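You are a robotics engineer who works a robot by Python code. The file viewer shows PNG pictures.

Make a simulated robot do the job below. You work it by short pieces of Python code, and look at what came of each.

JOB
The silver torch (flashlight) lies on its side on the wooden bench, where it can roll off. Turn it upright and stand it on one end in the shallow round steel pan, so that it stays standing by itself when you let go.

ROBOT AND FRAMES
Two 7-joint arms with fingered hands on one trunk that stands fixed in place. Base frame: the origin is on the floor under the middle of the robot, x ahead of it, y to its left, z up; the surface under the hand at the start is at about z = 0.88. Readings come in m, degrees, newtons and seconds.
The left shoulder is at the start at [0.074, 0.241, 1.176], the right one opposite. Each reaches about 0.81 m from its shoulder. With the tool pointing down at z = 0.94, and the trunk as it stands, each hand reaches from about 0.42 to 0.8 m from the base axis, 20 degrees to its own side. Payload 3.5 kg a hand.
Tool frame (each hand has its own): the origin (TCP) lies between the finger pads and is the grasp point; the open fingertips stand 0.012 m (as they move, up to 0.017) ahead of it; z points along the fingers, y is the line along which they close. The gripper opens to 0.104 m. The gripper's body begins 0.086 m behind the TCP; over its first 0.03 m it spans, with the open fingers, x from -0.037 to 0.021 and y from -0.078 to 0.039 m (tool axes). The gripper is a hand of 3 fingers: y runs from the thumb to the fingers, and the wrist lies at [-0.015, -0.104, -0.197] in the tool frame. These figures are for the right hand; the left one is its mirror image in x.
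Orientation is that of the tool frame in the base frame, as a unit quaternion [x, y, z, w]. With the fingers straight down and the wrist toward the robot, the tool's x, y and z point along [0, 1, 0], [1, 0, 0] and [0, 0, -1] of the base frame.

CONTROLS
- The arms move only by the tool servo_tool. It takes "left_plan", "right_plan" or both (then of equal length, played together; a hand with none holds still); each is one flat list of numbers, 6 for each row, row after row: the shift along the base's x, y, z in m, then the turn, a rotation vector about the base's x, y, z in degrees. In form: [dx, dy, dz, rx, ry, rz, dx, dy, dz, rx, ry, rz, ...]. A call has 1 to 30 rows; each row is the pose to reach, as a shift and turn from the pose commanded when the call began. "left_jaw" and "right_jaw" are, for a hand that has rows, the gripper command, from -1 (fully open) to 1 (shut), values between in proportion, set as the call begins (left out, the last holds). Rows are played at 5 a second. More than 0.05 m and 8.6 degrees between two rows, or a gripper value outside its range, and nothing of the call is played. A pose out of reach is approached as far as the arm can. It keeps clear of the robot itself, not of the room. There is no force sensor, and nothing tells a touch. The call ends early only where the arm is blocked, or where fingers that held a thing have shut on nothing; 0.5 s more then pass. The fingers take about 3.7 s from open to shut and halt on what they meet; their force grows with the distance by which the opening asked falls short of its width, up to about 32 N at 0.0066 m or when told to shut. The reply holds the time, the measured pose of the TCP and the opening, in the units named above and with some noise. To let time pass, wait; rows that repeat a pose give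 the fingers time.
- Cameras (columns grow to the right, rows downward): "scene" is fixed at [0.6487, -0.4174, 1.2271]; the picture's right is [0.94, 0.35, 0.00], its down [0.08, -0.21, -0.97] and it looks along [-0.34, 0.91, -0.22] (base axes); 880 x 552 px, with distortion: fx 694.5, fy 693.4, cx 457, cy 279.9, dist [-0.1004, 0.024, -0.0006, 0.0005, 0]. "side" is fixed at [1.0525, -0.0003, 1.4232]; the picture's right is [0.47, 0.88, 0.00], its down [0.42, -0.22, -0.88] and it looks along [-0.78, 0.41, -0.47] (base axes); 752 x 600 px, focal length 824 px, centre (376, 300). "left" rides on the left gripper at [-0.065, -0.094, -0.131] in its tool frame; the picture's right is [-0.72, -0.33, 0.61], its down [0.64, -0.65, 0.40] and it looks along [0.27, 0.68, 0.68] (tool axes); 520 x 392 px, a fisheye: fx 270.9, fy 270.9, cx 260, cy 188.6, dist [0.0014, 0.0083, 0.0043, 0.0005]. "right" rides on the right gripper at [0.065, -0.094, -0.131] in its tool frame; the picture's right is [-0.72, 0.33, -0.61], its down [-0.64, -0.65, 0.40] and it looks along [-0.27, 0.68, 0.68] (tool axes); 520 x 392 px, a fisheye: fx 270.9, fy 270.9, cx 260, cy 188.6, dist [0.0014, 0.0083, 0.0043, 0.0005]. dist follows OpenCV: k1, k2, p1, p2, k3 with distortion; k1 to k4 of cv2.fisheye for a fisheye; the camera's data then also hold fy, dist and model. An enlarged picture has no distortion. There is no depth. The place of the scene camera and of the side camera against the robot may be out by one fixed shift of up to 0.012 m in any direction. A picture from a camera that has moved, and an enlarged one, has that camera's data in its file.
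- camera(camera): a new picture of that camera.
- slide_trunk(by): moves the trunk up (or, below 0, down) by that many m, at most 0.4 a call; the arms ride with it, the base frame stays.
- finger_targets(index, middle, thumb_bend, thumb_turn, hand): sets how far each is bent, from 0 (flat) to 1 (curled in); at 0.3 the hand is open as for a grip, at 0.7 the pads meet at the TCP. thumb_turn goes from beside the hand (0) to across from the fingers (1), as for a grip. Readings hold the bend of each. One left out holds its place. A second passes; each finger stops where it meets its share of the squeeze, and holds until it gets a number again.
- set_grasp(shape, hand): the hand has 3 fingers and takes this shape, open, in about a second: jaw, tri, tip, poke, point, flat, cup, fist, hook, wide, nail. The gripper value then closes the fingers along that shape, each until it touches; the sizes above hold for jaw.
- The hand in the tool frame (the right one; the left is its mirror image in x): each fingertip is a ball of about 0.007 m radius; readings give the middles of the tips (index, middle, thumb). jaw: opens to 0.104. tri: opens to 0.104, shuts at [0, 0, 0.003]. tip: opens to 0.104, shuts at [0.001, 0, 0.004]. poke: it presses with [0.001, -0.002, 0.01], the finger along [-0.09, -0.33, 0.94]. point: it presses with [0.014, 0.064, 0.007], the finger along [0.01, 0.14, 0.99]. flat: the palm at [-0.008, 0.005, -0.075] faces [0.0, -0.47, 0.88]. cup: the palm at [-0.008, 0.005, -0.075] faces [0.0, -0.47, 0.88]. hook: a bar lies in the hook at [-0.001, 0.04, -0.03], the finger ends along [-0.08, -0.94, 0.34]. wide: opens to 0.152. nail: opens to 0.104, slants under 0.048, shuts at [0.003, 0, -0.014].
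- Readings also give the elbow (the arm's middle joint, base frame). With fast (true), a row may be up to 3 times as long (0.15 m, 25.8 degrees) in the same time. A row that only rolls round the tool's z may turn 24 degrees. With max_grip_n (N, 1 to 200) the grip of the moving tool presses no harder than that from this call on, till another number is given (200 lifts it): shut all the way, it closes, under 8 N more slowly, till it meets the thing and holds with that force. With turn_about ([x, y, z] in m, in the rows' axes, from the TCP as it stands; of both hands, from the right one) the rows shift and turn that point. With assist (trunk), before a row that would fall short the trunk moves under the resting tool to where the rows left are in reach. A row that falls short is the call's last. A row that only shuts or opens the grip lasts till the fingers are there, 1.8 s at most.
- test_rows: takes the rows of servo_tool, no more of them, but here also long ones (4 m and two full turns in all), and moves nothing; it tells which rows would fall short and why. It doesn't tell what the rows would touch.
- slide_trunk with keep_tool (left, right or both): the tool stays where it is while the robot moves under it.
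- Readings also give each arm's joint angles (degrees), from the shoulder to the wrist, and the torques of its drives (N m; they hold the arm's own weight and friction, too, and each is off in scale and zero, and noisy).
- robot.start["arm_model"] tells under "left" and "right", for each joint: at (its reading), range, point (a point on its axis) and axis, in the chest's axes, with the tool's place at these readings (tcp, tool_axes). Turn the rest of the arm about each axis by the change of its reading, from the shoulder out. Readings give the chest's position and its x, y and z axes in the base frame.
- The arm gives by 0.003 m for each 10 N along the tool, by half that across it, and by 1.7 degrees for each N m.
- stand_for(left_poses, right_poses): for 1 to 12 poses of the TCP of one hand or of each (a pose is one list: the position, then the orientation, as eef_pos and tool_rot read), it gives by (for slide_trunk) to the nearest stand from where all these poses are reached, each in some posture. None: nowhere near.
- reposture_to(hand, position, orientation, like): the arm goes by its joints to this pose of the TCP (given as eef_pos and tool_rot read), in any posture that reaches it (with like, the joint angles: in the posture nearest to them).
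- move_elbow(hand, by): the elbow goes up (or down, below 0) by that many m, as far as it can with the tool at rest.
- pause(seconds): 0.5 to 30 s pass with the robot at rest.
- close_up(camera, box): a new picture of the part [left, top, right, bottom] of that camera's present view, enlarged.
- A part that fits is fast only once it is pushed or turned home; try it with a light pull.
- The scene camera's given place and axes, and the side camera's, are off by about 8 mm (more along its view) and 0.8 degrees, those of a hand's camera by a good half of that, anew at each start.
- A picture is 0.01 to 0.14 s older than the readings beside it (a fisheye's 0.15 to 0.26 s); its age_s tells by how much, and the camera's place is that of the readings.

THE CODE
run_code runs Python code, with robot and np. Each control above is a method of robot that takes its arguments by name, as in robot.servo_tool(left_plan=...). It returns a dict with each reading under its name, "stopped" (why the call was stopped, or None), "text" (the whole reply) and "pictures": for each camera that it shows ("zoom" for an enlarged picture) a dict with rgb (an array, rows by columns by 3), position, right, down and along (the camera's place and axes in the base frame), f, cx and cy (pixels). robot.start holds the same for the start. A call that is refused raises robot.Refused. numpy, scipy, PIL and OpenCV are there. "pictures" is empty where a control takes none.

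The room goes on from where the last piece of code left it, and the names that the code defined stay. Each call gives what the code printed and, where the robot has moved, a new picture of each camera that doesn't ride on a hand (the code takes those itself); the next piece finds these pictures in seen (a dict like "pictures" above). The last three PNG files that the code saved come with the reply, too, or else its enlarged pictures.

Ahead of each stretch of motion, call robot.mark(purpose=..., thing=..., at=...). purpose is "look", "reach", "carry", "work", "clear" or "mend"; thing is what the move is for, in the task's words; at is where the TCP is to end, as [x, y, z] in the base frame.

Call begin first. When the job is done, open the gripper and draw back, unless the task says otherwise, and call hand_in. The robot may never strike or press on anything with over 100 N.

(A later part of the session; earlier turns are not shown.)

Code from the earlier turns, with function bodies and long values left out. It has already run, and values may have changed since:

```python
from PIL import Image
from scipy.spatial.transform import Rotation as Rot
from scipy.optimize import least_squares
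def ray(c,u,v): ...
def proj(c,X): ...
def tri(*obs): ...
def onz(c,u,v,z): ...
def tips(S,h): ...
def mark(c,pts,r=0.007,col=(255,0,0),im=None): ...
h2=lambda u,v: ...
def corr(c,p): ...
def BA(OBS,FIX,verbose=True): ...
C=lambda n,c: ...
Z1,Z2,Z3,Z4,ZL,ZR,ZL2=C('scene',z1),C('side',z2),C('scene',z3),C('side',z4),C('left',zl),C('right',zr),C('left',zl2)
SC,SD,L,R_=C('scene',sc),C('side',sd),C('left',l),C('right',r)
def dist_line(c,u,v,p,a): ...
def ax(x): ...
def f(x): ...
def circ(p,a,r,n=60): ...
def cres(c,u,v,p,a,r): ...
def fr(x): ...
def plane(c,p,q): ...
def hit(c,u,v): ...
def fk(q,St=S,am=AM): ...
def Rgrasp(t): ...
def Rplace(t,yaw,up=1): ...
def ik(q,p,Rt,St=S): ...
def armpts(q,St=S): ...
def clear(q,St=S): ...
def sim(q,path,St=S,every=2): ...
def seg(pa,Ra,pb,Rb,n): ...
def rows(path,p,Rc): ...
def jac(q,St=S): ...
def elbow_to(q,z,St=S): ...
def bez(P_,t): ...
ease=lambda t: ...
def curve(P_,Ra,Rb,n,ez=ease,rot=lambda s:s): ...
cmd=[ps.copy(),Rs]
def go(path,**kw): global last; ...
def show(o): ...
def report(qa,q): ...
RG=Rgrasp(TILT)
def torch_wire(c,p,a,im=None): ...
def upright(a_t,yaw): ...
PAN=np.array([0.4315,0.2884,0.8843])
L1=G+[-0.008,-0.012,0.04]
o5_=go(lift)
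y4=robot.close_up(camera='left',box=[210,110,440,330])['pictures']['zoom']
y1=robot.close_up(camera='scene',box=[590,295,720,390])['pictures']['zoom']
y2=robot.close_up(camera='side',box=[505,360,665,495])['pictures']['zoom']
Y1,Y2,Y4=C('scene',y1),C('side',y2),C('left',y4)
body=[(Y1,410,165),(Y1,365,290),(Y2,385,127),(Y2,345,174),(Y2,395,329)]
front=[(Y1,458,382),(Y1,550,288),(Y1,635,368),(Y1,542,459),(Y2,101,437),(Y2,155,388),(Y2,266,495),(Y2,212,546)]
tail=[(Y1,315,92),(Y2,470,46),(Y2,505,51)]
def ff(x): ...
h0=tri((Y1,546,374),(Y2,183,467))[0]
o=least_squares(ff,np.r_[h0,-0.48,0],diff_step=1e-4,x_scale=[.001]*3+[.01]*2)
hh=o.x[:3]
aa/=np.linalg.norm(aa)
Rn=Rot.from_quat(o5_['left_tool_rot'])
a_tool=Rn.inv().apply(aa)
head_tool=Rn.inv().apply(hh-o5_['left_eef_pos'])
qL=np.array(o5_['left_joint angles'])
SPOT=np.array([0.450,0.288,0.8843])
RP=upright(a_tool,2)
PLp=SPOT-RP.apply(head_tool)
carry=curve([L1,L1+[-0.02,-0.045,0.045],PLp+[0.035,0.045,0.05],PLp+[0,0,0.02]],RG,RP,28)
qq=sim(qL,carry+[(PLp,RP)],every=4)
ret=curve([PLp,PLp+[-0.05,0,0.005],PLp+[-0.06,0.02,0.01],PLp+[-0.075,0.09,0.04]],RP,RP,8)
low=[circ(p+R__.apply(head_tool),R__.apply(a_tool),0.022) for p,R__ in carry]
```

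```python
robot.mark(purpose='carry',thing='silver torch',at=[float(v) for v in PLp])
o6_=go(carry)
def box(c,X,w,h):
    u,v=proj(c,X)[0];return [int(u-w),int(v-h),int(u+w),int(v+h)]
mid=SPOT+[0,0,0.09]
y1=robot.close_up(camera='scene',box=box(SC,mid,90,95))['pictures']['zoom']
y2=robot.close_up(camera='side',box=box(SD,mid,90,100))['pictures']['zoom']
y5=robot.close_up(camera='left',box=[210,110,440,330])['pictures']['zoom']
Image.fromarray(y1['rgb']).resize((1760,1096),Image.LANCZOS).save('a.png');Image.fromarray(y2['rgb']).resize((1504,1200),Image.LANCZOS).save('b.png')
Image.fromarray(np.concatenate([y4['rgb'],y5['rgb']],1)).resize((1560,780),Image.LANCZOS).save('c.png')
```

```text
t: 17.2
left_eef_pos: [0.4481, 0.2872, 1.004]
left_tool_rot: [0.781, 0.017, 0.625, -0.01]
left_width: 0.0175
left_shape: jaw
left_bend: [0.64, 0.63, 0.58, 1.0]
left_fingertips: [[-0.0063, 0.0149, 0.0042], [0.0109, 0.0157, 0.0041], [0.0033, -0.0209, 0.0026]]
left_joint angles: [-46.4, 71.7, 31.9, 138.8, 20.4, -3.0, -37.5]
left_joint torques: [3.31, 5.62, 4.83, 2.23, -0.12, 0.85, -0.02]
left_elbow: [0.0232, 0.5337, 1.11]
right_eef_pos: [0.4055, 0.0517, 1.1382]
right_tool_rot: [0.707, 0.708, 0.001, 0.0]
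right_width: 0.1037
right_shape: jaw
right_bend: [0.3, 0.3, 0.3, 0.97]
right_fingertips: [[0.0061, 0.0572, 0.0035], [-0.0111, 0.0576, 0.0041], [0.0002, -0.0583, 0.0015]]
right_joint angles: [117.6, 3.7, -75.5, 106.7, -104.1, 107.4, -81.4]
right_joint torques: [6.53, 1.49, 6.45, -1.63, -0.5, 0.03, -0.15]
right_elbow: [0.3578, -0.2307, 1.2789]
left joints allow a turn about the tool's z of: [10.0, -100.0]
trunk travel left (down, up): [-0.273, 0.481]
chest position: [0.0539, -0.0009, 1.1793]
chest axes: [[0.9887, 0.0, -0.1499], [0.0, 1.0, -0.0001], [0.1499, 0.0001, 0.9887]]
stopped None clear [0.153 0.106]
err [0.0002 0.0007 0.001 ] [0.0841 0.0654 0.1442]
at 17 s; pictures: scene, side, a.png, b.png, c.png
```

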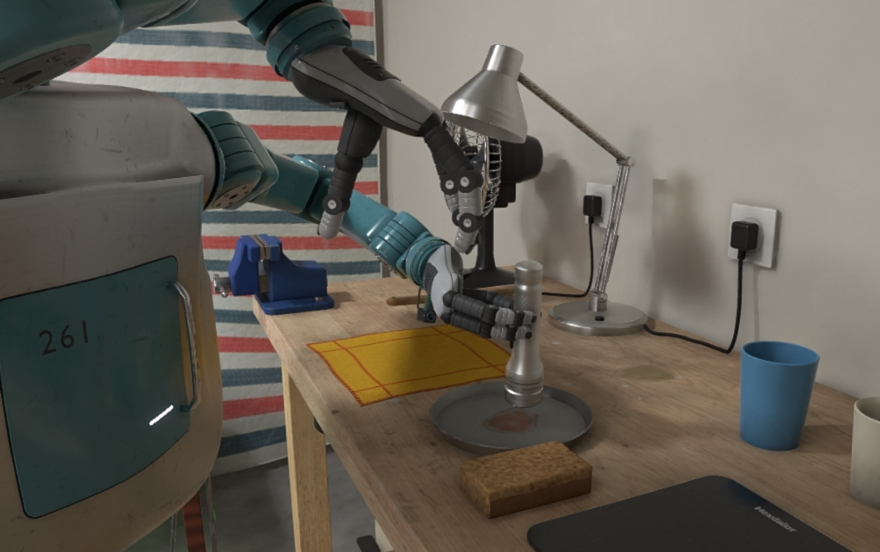

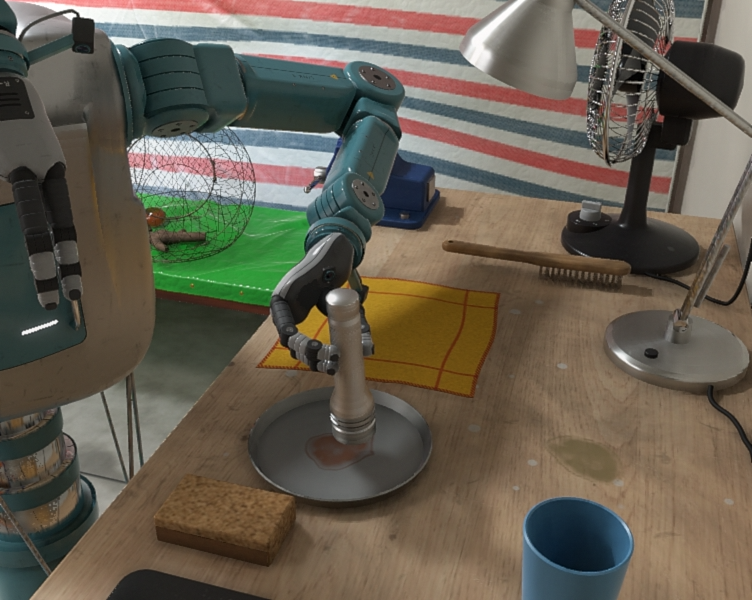

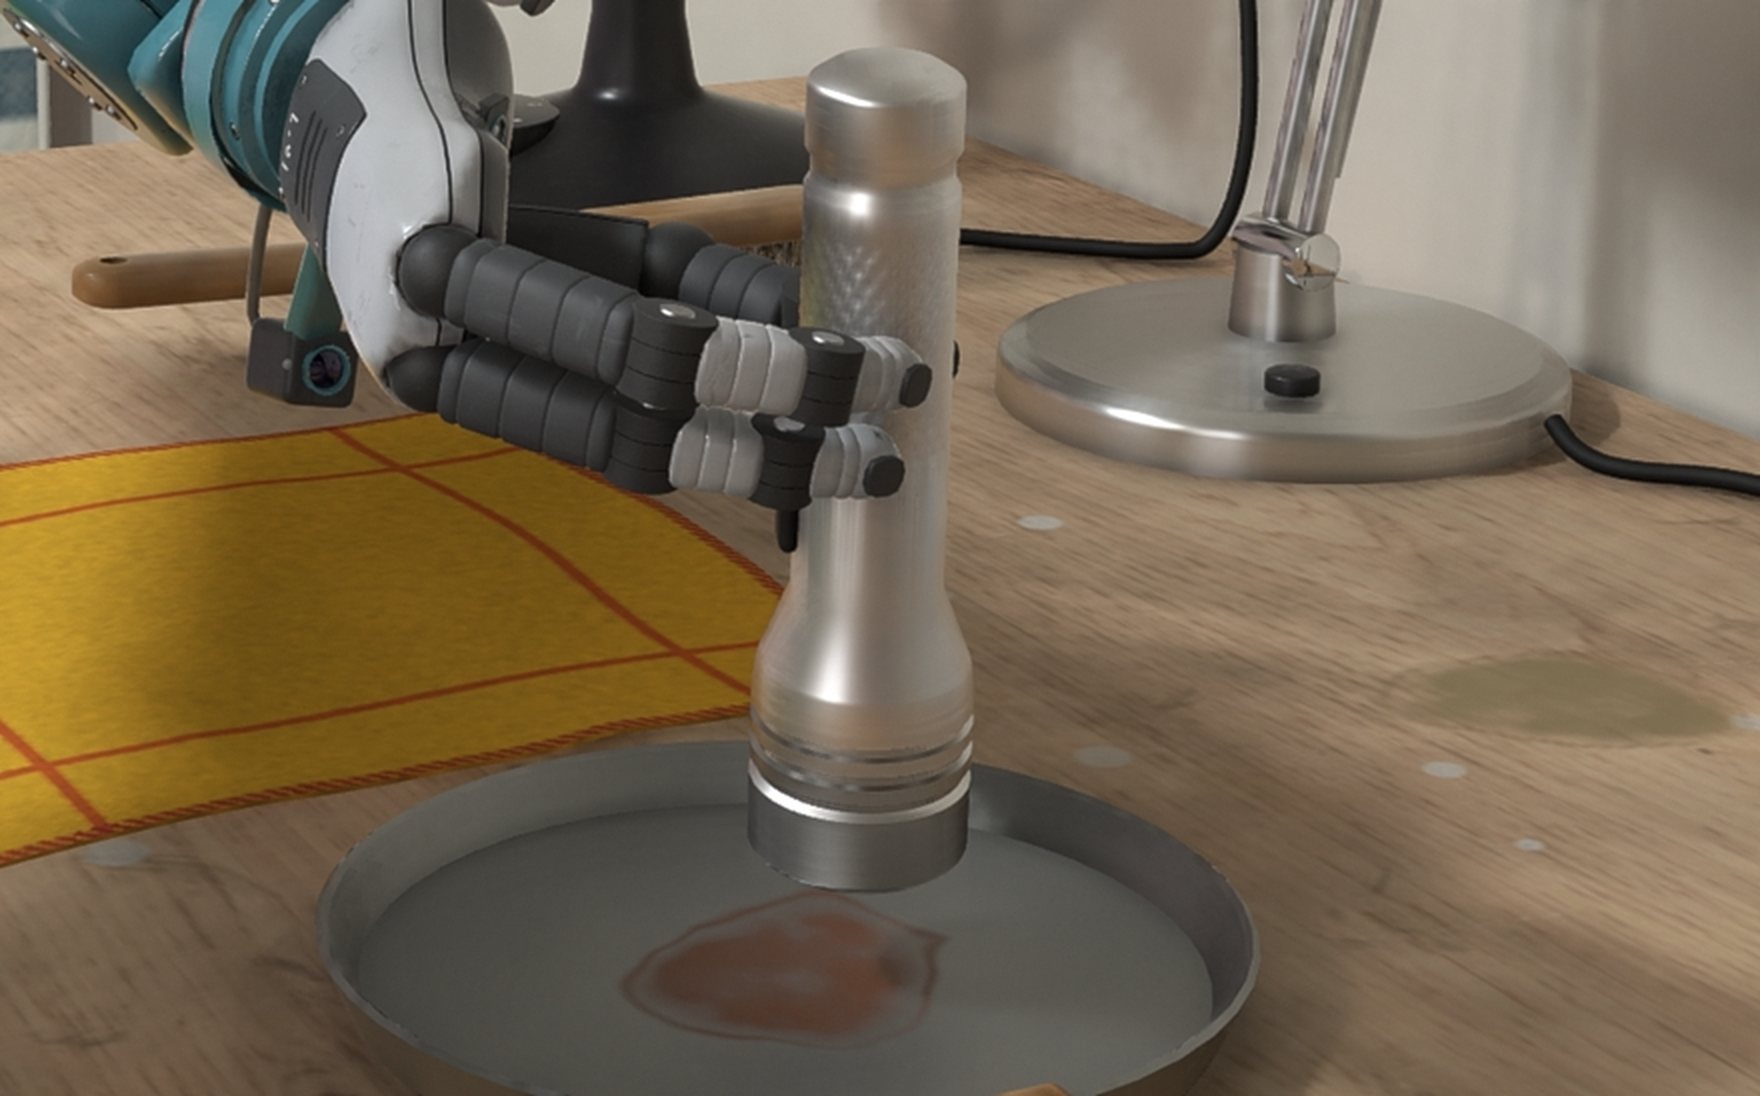

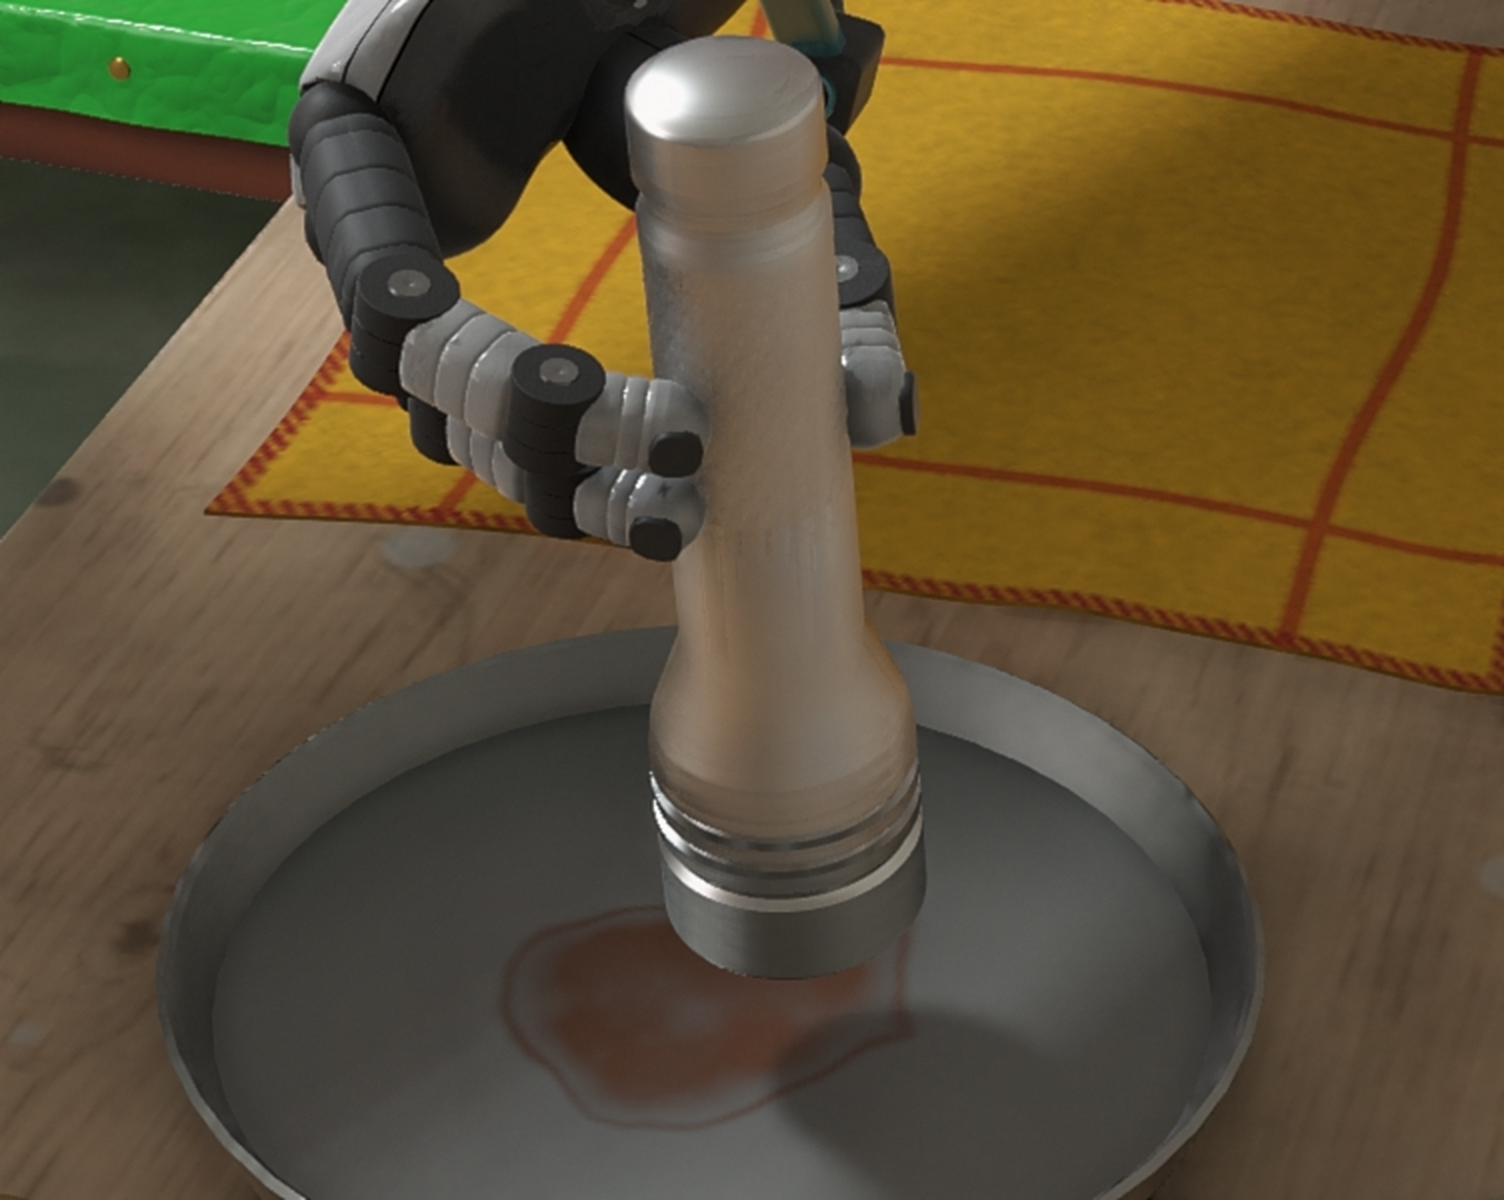

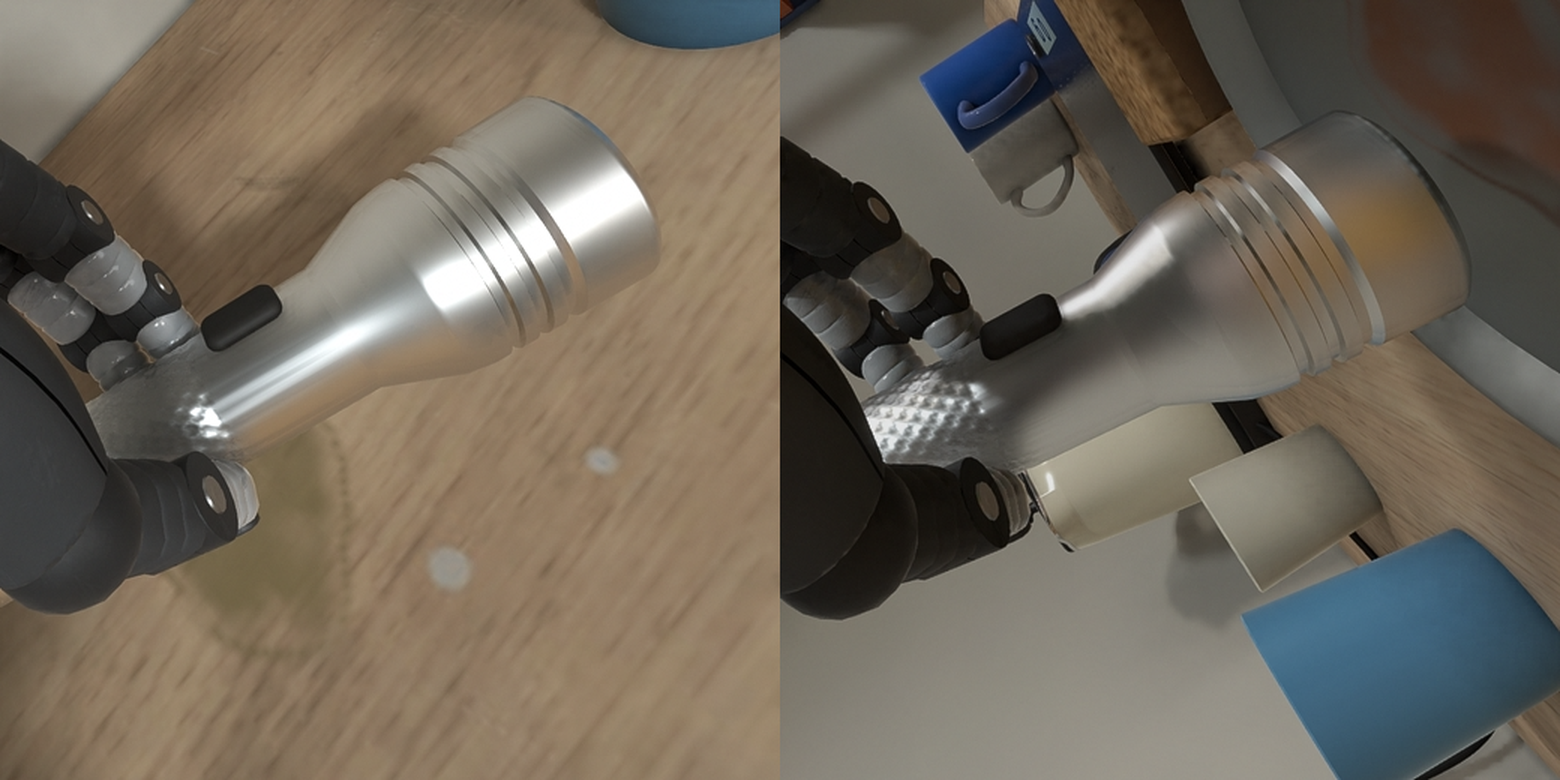

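```python
Y1,Y2=C('scene',y1),C('side',y2)
H=lambda c,u,v:(c,*h2(u,v))
body=[H(Y1,803,200),H(Y1,961,200),H(Y1,790,570),H(Y1,944,570),H(Y2,637,215),H(Y2,833,205),H(Y2,676,610),H(Y2,862,600)]
head=[H(Y1,748,820),H(Y1,969,820),H(Y2,663,885),H(Y2,926,865)]
bot=[H(Y1,858,891),H(Y1,800,880),H(Y1,920,882),H(Y2,795,979),H(Y2,720,965),H(Y2,870,955)]
def ff(x):
    h=x[:3];a=np.array([x[3]-1,x[4]-1,1]);a/=np.linalg.norm(a)
    return [dist_line(*o,h,a)-x[5] for o in body]+[dist_line(*o,h,a)-x[6] for o in head]+[cres(*q,h,a,0.0208) for q in bot]
o=least_squares(ff,[0.45,0.295,0.903,1,1,0.0147,0.022],diff_step=1e-4,x_scale=[.001]*3+[.01]*2+[.001]*2);print(o.x,o.fun)
hh=o.x[:3];aa=np.array([o.x[3]-1,o.x[4]-1,1]);aa/=np.linalg.norm(aa);print(aa,np.degrees(np.arccos(aa[2])))
print('floor',tri(H(Y1,947,937),H(Y2,912,1034)), tri((Z3,468,211),(Z4,493,257)))
Rn=Rot.from_quat(o6_['left_tool_rot']);print(Rn.inv().apply(aa),Rn.inv().apply(hh-o6_['left_eef_pos']))
im=Image.new('RGB',(1632,600));im.paste(torch_wire(Y1,hh+aa*.0703,aa),(0,0));im.paste(torch_wire(Y2,hh+aa*.0703,aa),(880,0));im.save('b.png')
```

```text
[0.444  0.2975 0.9095 1.0377 0.9172 0.0149 0.022 ] [-0.0001 -0.      0.0001 -0.0001 -0.      0.0001  0.0001 -0.0001 -0.0001 -0.     -0.0001  0.0002  0.0001  0.      0.0004  0.0003  0.0001  0.0002]
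[ 0.0375 -0.0824  0.9959] 5.195672534325728
floor (array([0.4596, 0.3114, 0.8851]), array([0., 0.])) (array([0.4277, 0.3292, 0.8843]), array([0.0003, 0.0003]))
[ 0.9787  0.0894 -0.1848] [-0.093  -0.011   0.0171]
at 17 s; pictures: b.png
```

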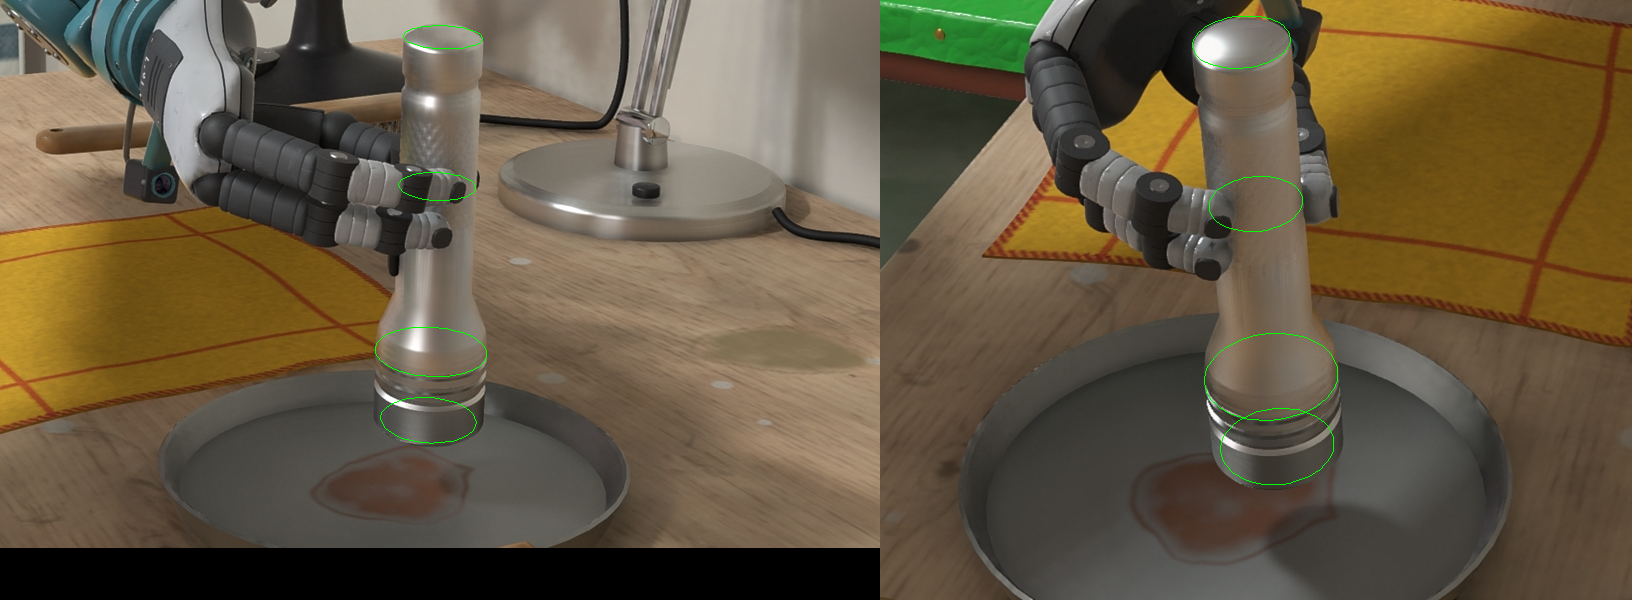

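```python
v=np.cross(aa,[0,0,1]);dR=Rot.from_rotvec(v/np.linalg.norm(v)*np.arccos(aa[2]))
RP2=dR*cmd[1]
off=dR.apply(hh-o6_['left_eef_pos'])
P2=cmd[0].copy();P2[2]+= (0.8845+0.004)-(o6_['left_eef_pos'][2]+off[2])
down=curve([cmd[0],P2],cmd[1],RP2,6,rot=lambda s:s*1.2)
sim(np.array(o6_['left_joint angles']),down);print('cam',P2+RP2.apply([-0.065,-0.094,-0.131]))
t_=robot.test_rows(left_plan=rows(down,*cmd))['text'];print(t_);assert 'every row' in t_
robot.mark(purpose='carry',thing='silver torch',at=[float(v) for v in P2-[0,0,0.004]])
o7_=go(down)
mid=SPOT+[0,0,0.075]
y1=robot.close_up(camera='scene',box=box(SC,mid,90,90))['pictures']['zoom']
y2=robot.close_up(camera='side',box=box(SD,mid,90,95))['pictures']['zoom']
y6=robot.close_up(camera='left',box=[300,110,460,270])['pictures']['zoom']
Image.fromarray(y1['rgb']).resize((1760,1096),Image.LANCZOS).save('a.png');Image.fromarray(y2['rgb']).resize((1504,1200),Image.LANCZOS).save('b.png')
Image.fromarray(y6['rgb']).resize((1040,1040),Image.LANCZOS).save('c.png')
```

```text
0 [0.448 0.286 1.001] [-46.  71.  31. 138.  20.  -2. -38.] elb [0.021 0.53  1.108] wr [0.255 0.385 1.057] [0.156 0.103]
2 [0.448 0.286 0.993] [-41.  69.  24. 136.  19.   1. -39.] elb [0.016 0.525 1.092] wr [0.254 0.387 1.041] [0.171 0.092]
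4 [0.448 0.286 0.984] [-38.  67.  20. 135.  18.   4. -40.] elb [0.012 0.52  1.079] wr [0.253 0.388 1.026] [0.185 0.082]
5 [0.448 0.286 0.983] [-37.  66.  19. 134.  18.   4. -40.] elb [0.012 0.52  1.079] wr [0.253 0.388 1.024] [0.186 0.08 ]
cam [0.3042 0.3715 0.9345]
every row is in reach
left fingertips at the last pose, as now bent (base frame): [[0.451, 0.271, 0.977], [0.454, 0.272, 0.994], [0.45, 0.308, 0.983]]
t: 18.9
left_eef_pos: [0.4471, 0.2866, 0.9831]
left_tool_rot: [0.768, 0.041, 0.639, 0.021]
left_width: 0.0174
left_shape: jaw
left_bend: [0.65, 0.64, 0.58, 1.0]
left_fingertips: [[-0.0055, 0.0136, 0.0036], [0.0108, 0.0148, 0.004], [0.0021, -0.0224, 0.0031]]
left_joint angles: [-37.2, 66.1, 18.9, 134.8, 17.3, 3.2, -39.7]
left_joint torques: [2.62, 6.55, 4.26, 2.91, 0.14, 0.81, 0.08]
left_elbow: [0.0135, 0.5197, 1.0787]
right_eef_pos: [0.4054, 0.0517, 1.1382]
right_tool_rot: [0.707, 0.708, 0.001, 0.0]
right_width: 0.1037
right_shape: jaw
right_bend: [0.3, 0.3, 0.3, 0.97]
right_fingertips: [[0.0061, 0.0572, 0.0035], [-0.0111, 0.0576, 0.0041], [0.0002, -0.0583, 0.0015]]
right_joint angles: [117.6, 3.7, -75.5, 106.7, -104.1, 107.3, -81.4]
right_joint torques: [6.54, 1.54, 6.54, -1.68, -0.51, 0.06, -0.16]
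right_elbow: [0.3578, -0.2307, 1.2789]
left joints allow a turn about the tool's z of: [40.0, -110.0]
trunk travel left (down, up): [-0.273, 0.481]
chest position: [0.0538, -0.0009, 1.1794]
chest axes: [[0.9887, 0.0, -0.1498], [0.0, 1.0, -0.0001], [0.1498, 0.0001, 0.9887]]
stopped None clear [0.187 0.08 ]
err [-0.0008  0.0001  0.0005] [ 0.3582 -0.043   0.0888]
at 19 s; pictures: scene, side, a.png, b.png, c.png
```

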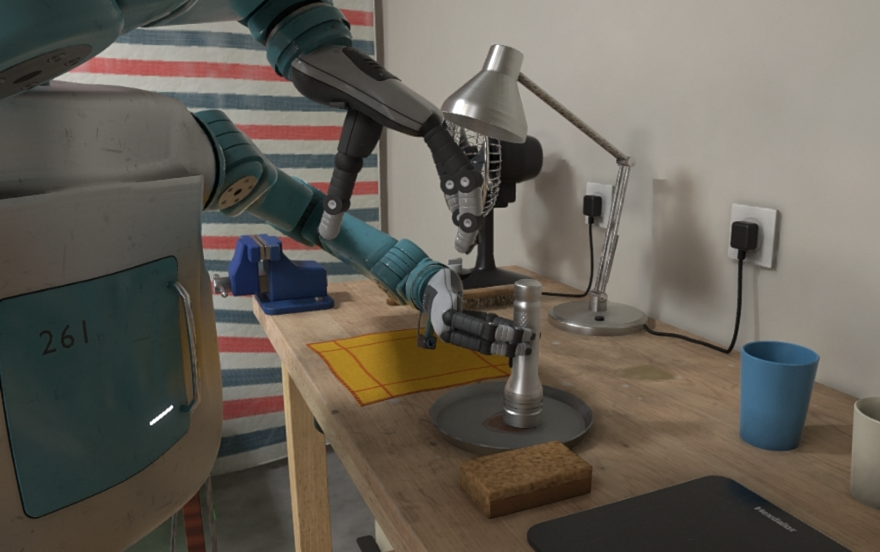

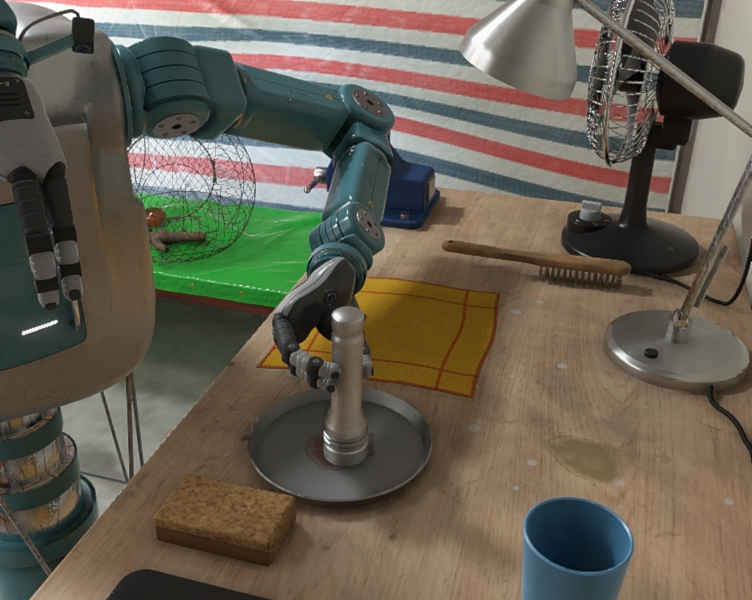

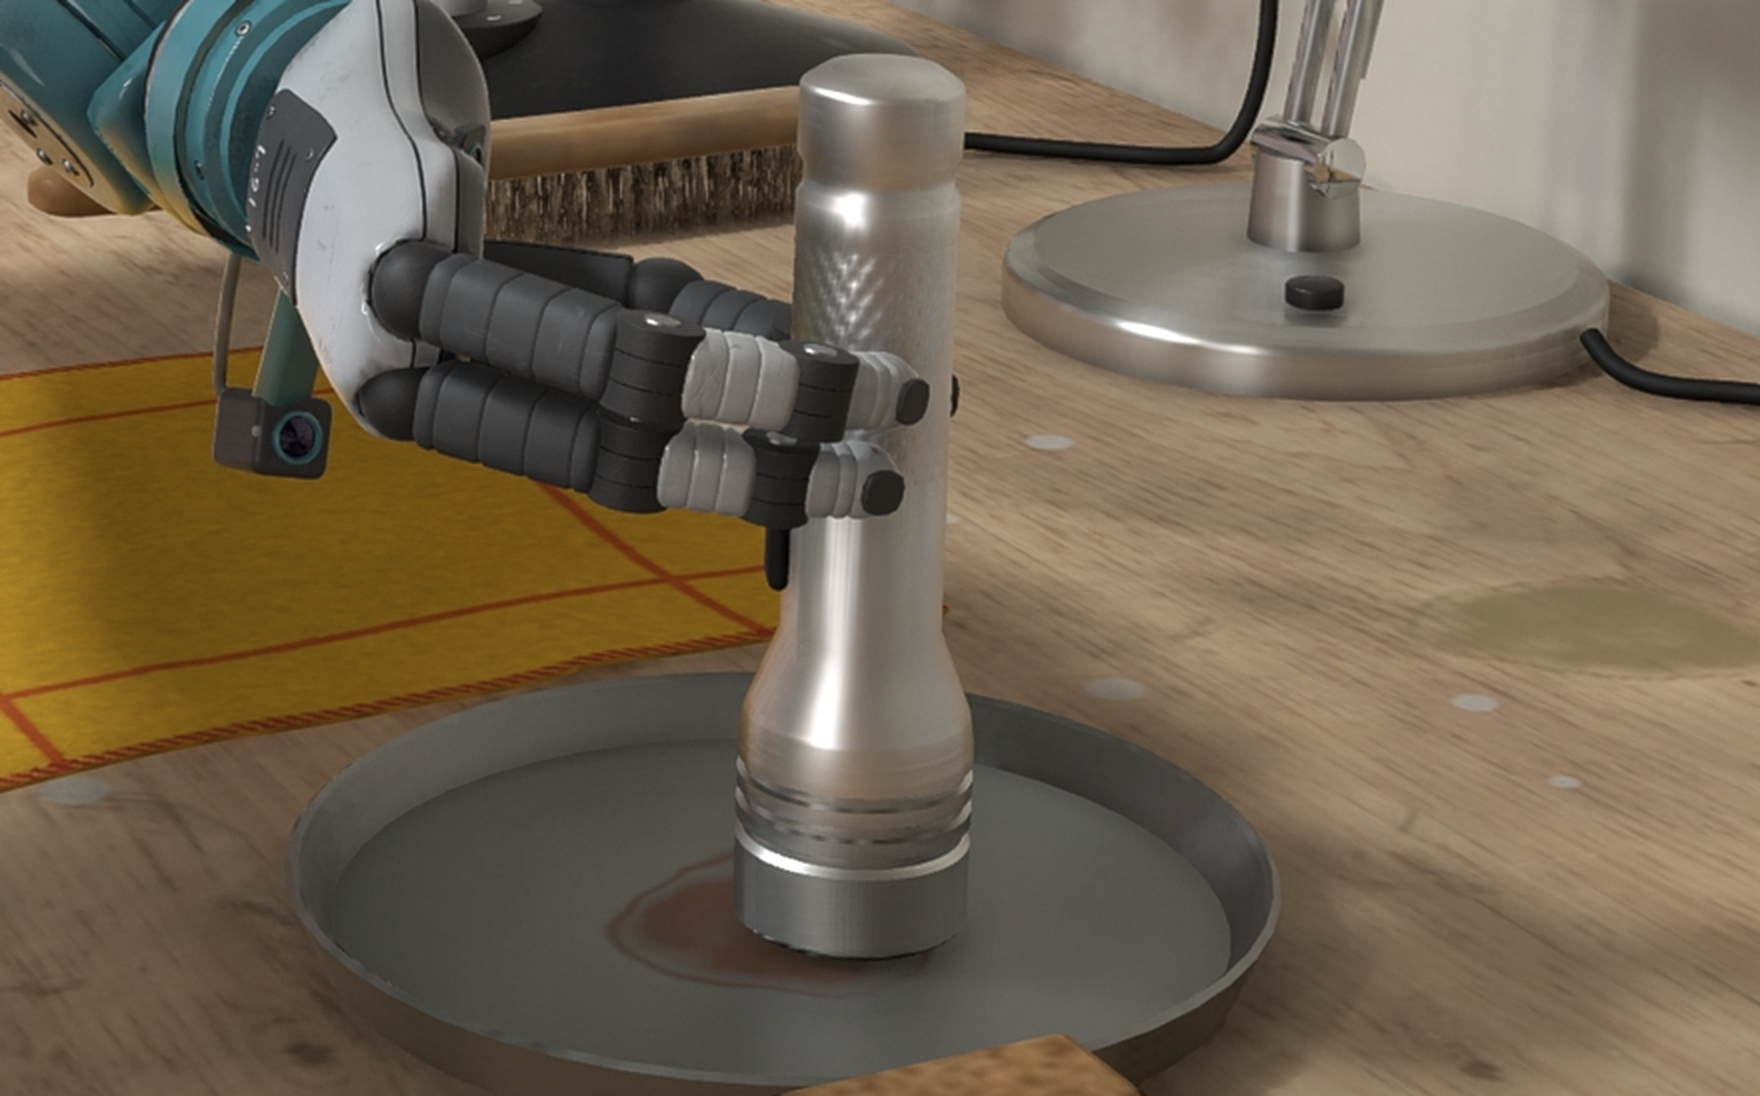

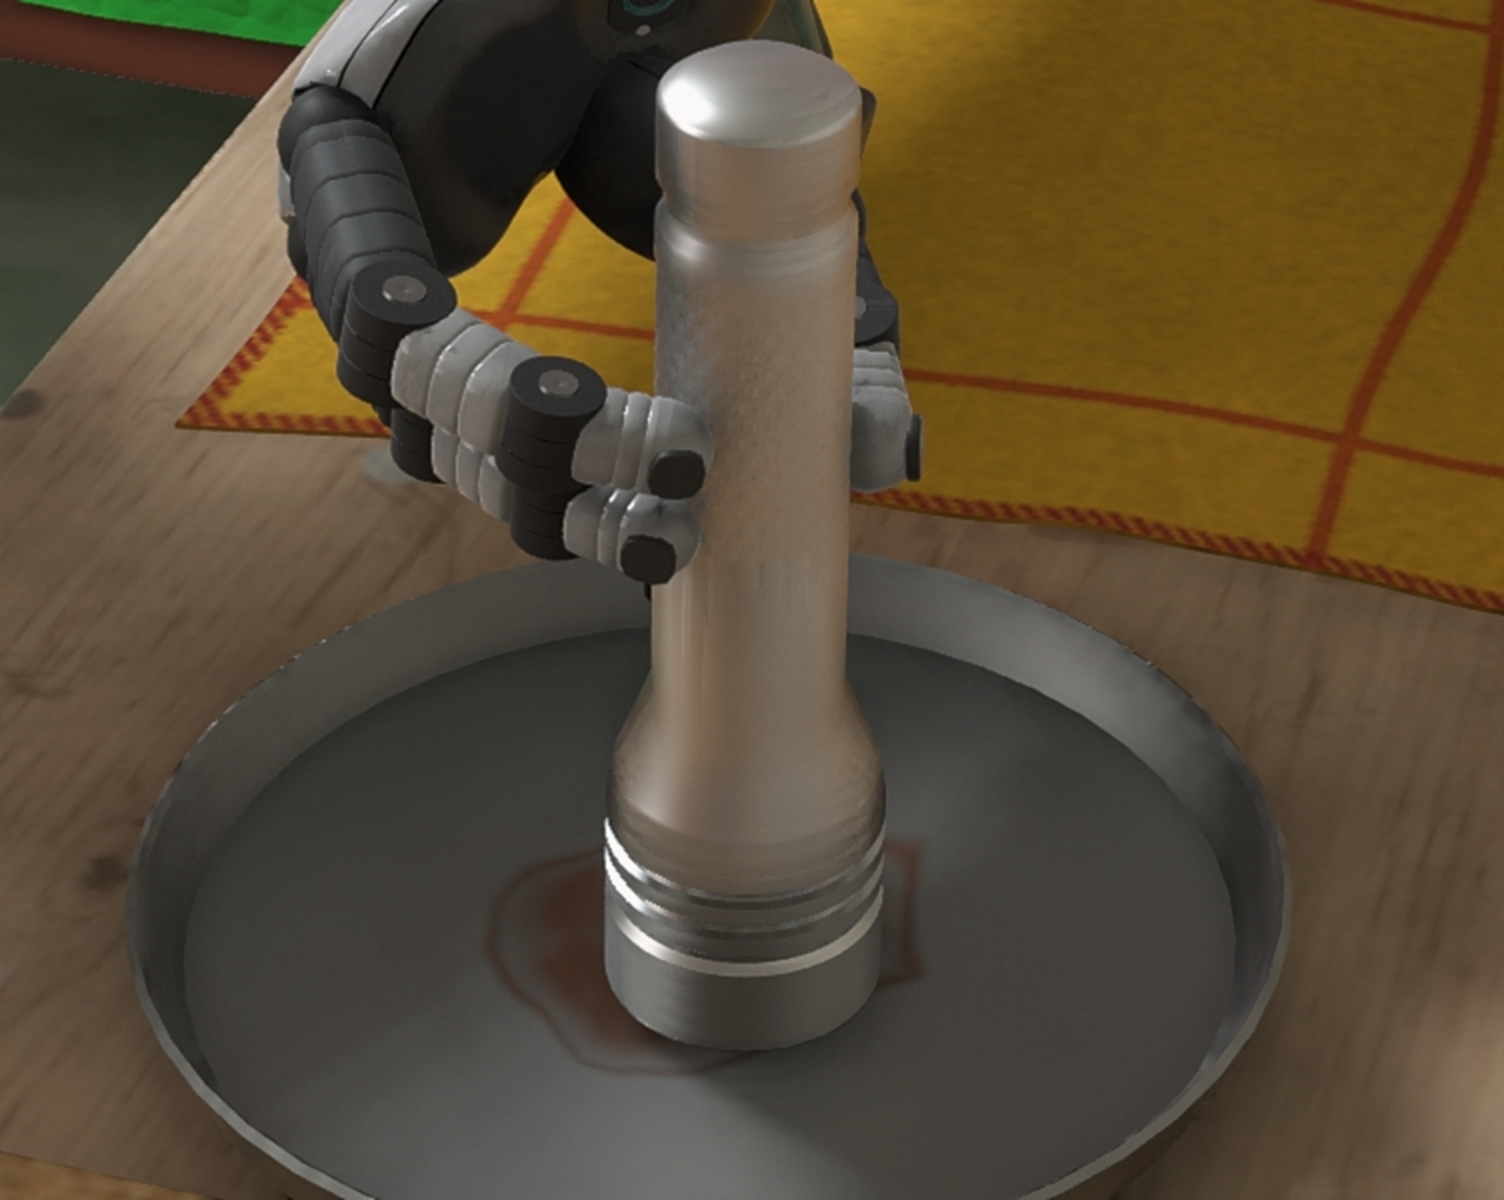

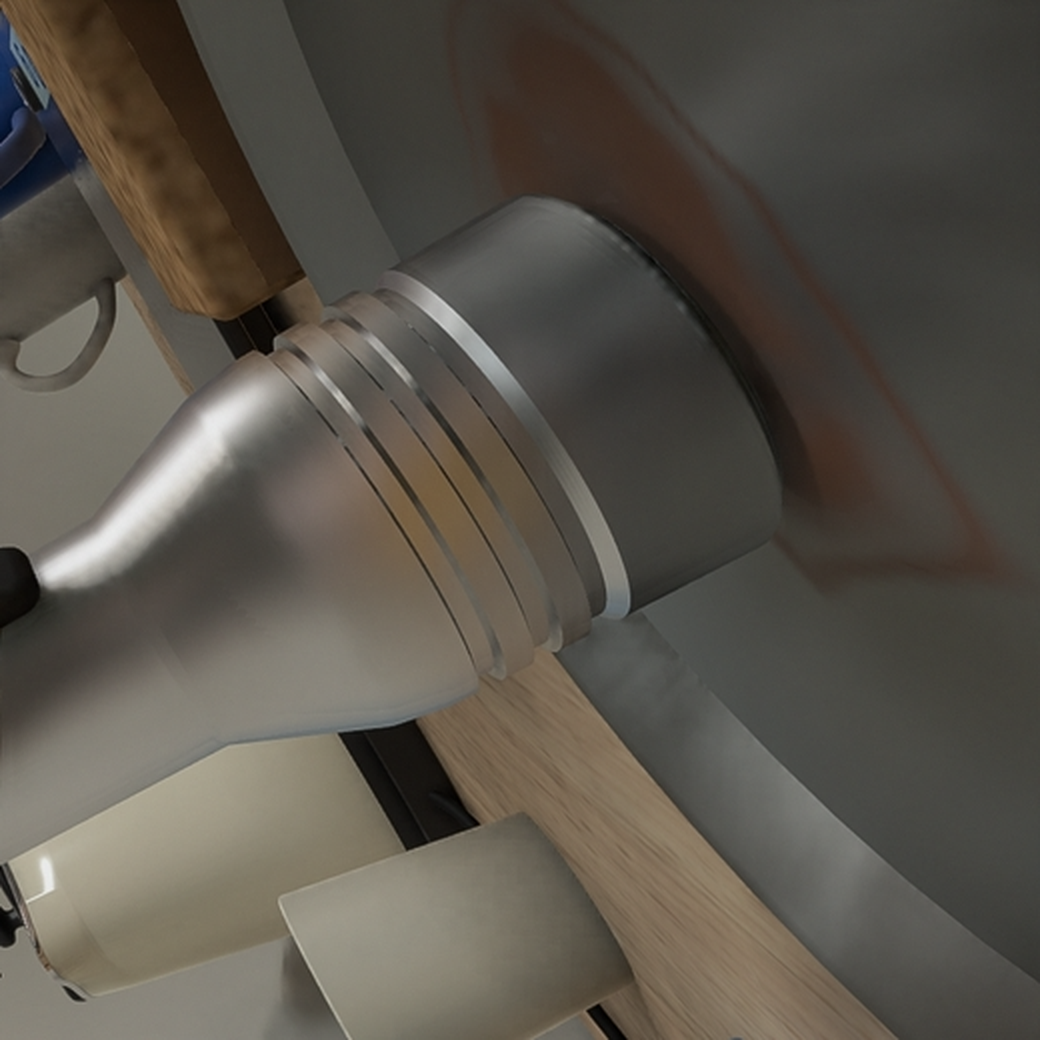

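```python
Y1,Y2=C('scene',y1),C('side',y2)
body=[H(Y1,796,205),H(Y1,959,205),H(Y1,781,605),H(Y1,942,605),H(Y2,655,225),H(Y2,858,225),H(Y2,652,660),H(Y2,846,660)]
head=[H(Y1,734,880),H(Y1,968,885),H(Y2,605,950),H(Y2,881,945)]
bot=[H(Y1,850,960),H(Y1,790,948),H(Y1,910,952),H(Y2,742,1050),H(Y2,670,1036),H(Y2,815,1035)]
o=least_squares(ff,[0.447,0.29,0.888,1,1,0.0147,0.022],diff_step=1e-4,x_scale=[.001]*3+[.01]*2+[.001]*2);print(o.x,o.fun)
hh=o.x[:3];aa=np.array([o.x[3]-1,o.x[4]-1,1]);aa/=np.linalg.norm(aa);print(aa,np.degrees(np.arccos(aa[2])))
```

```text
[0.4461 0.2863 0.8869 1.0116 1.0282 0.0149 0.022 ] [-0.0002 -0.0002 -0.0001 -0.      0.0001  0.0001  0.      0.0002 -0.0002  0.0001  0.0001  0.      0.0004  0.0001  0.0003  0.0001  0.      0.0003]
[0.0116 0.0282 0.9995] 1.7481258243052948
at 19 s; pictures: none, as the robot has not moved
```

```python
v=np.cross(aa,[0,0,1]);dR=Rot.from_rotvec(v/np.linalg.norm(v)*np.arccos(aa[2])*0.85)
RP3=dR*cmd[1]
arm=np.array(o7_['left_eef_pos'])-hh
P3=cmd[0]+(dR.apply(arm)-arm)+[0,0,-0.003]
robot.mark(purpose='carry',thing='silver torch',at=[float(v) for v in P3])
o8_=go(curve([cmd[0],P3],cmd[1],RP3,3))
y1=robot.close_up(camera='scene',box=box(SC,mid,90,90))['pictures']['zoom']
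y2=robot.close_up(camera='side',box=box(SD,mid,90,95))['pictures']['zoom']
y7=robot.close_up(camera='left',box=[300,110,460,270])['pictures']['zoom']
Image.fromarray(y1['rgb']).resize((1760,1096),Image.LANCZOS).save('a.png');Image.fromarray(y2['rgb']).resize((1504,1200),Image.LANCZOS).save('b.png')
Image.fromarray(y7['rgb']).resize((1040,1040),Image.LANCZOS).save('c.png')
```

```text
t: 20.0
left_eef_pos: [0.4475, 0.2834, 0.9816]
left_tool_rot: [0.765, 0.036, 0.643, 0.015]
left_width: 0.0171
left_shape: jaw
left_bend: [0.65, 0.64, 0.59, 1.0]
left_fingertips: [[-0.0055, 0.0136, 0.0036], [0.0108, 0.0148, 0.004], [0.0021, -0.0224, 0.0031]]
left_joint angles: [-36.0, 65.7, 17.5, 135.0, 16.4, 2.5, -40.6]
left_joint torques: [0.04, 5.39, 3.2, 1.64, 0.16, 0.12, 0.16]
left_elbow: [0.0114, 0.5185, 1.0708]
right_eef_pos: [0.4052, 0.0515, 1.1382]
right_tool_rot: [0.707, 0.708, 0.001, 0.0]
right_width: 0.1037
right_shape: jaw
right_bend: [0.3, 0.3, 0.3, 0.97]
right_fingertips: [[0.0061, 0.0572, 0.0035], [-0.0111, 0.0576, 0.0041], [0.0002, -0.0583, 0.0015]]
right_joint angles: [117.6, 3.7, -75.5, 106.7, -104.1, 107.3, -81.4]
right_joint torques: [6.57, 1.5, 6.57, -1.89, -0.5, 0.02, -0.18]
right_elbow: [0.3578, -0.2307, 1.2789]
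left joints allow a turn about the tool's z of: [40.0, -110.0]
trunk travel left (down, up): [-0.273, 0.481]
chest position: [0.0536, -0.0012, 1.1794]
chest axes: [[0.9887, 0.0, -0.1496], [0.0, 1.0, 0.0002], [0.1496, -0.0002, 0.9887]]
stopped None clear [0.19  0.078]
err [ 0.0005 -0.0008  0.002 ] [-0.111  -0.0341  0.1123]
at 20 s; pictures: scene, side, a.png, b.png, c.png
```

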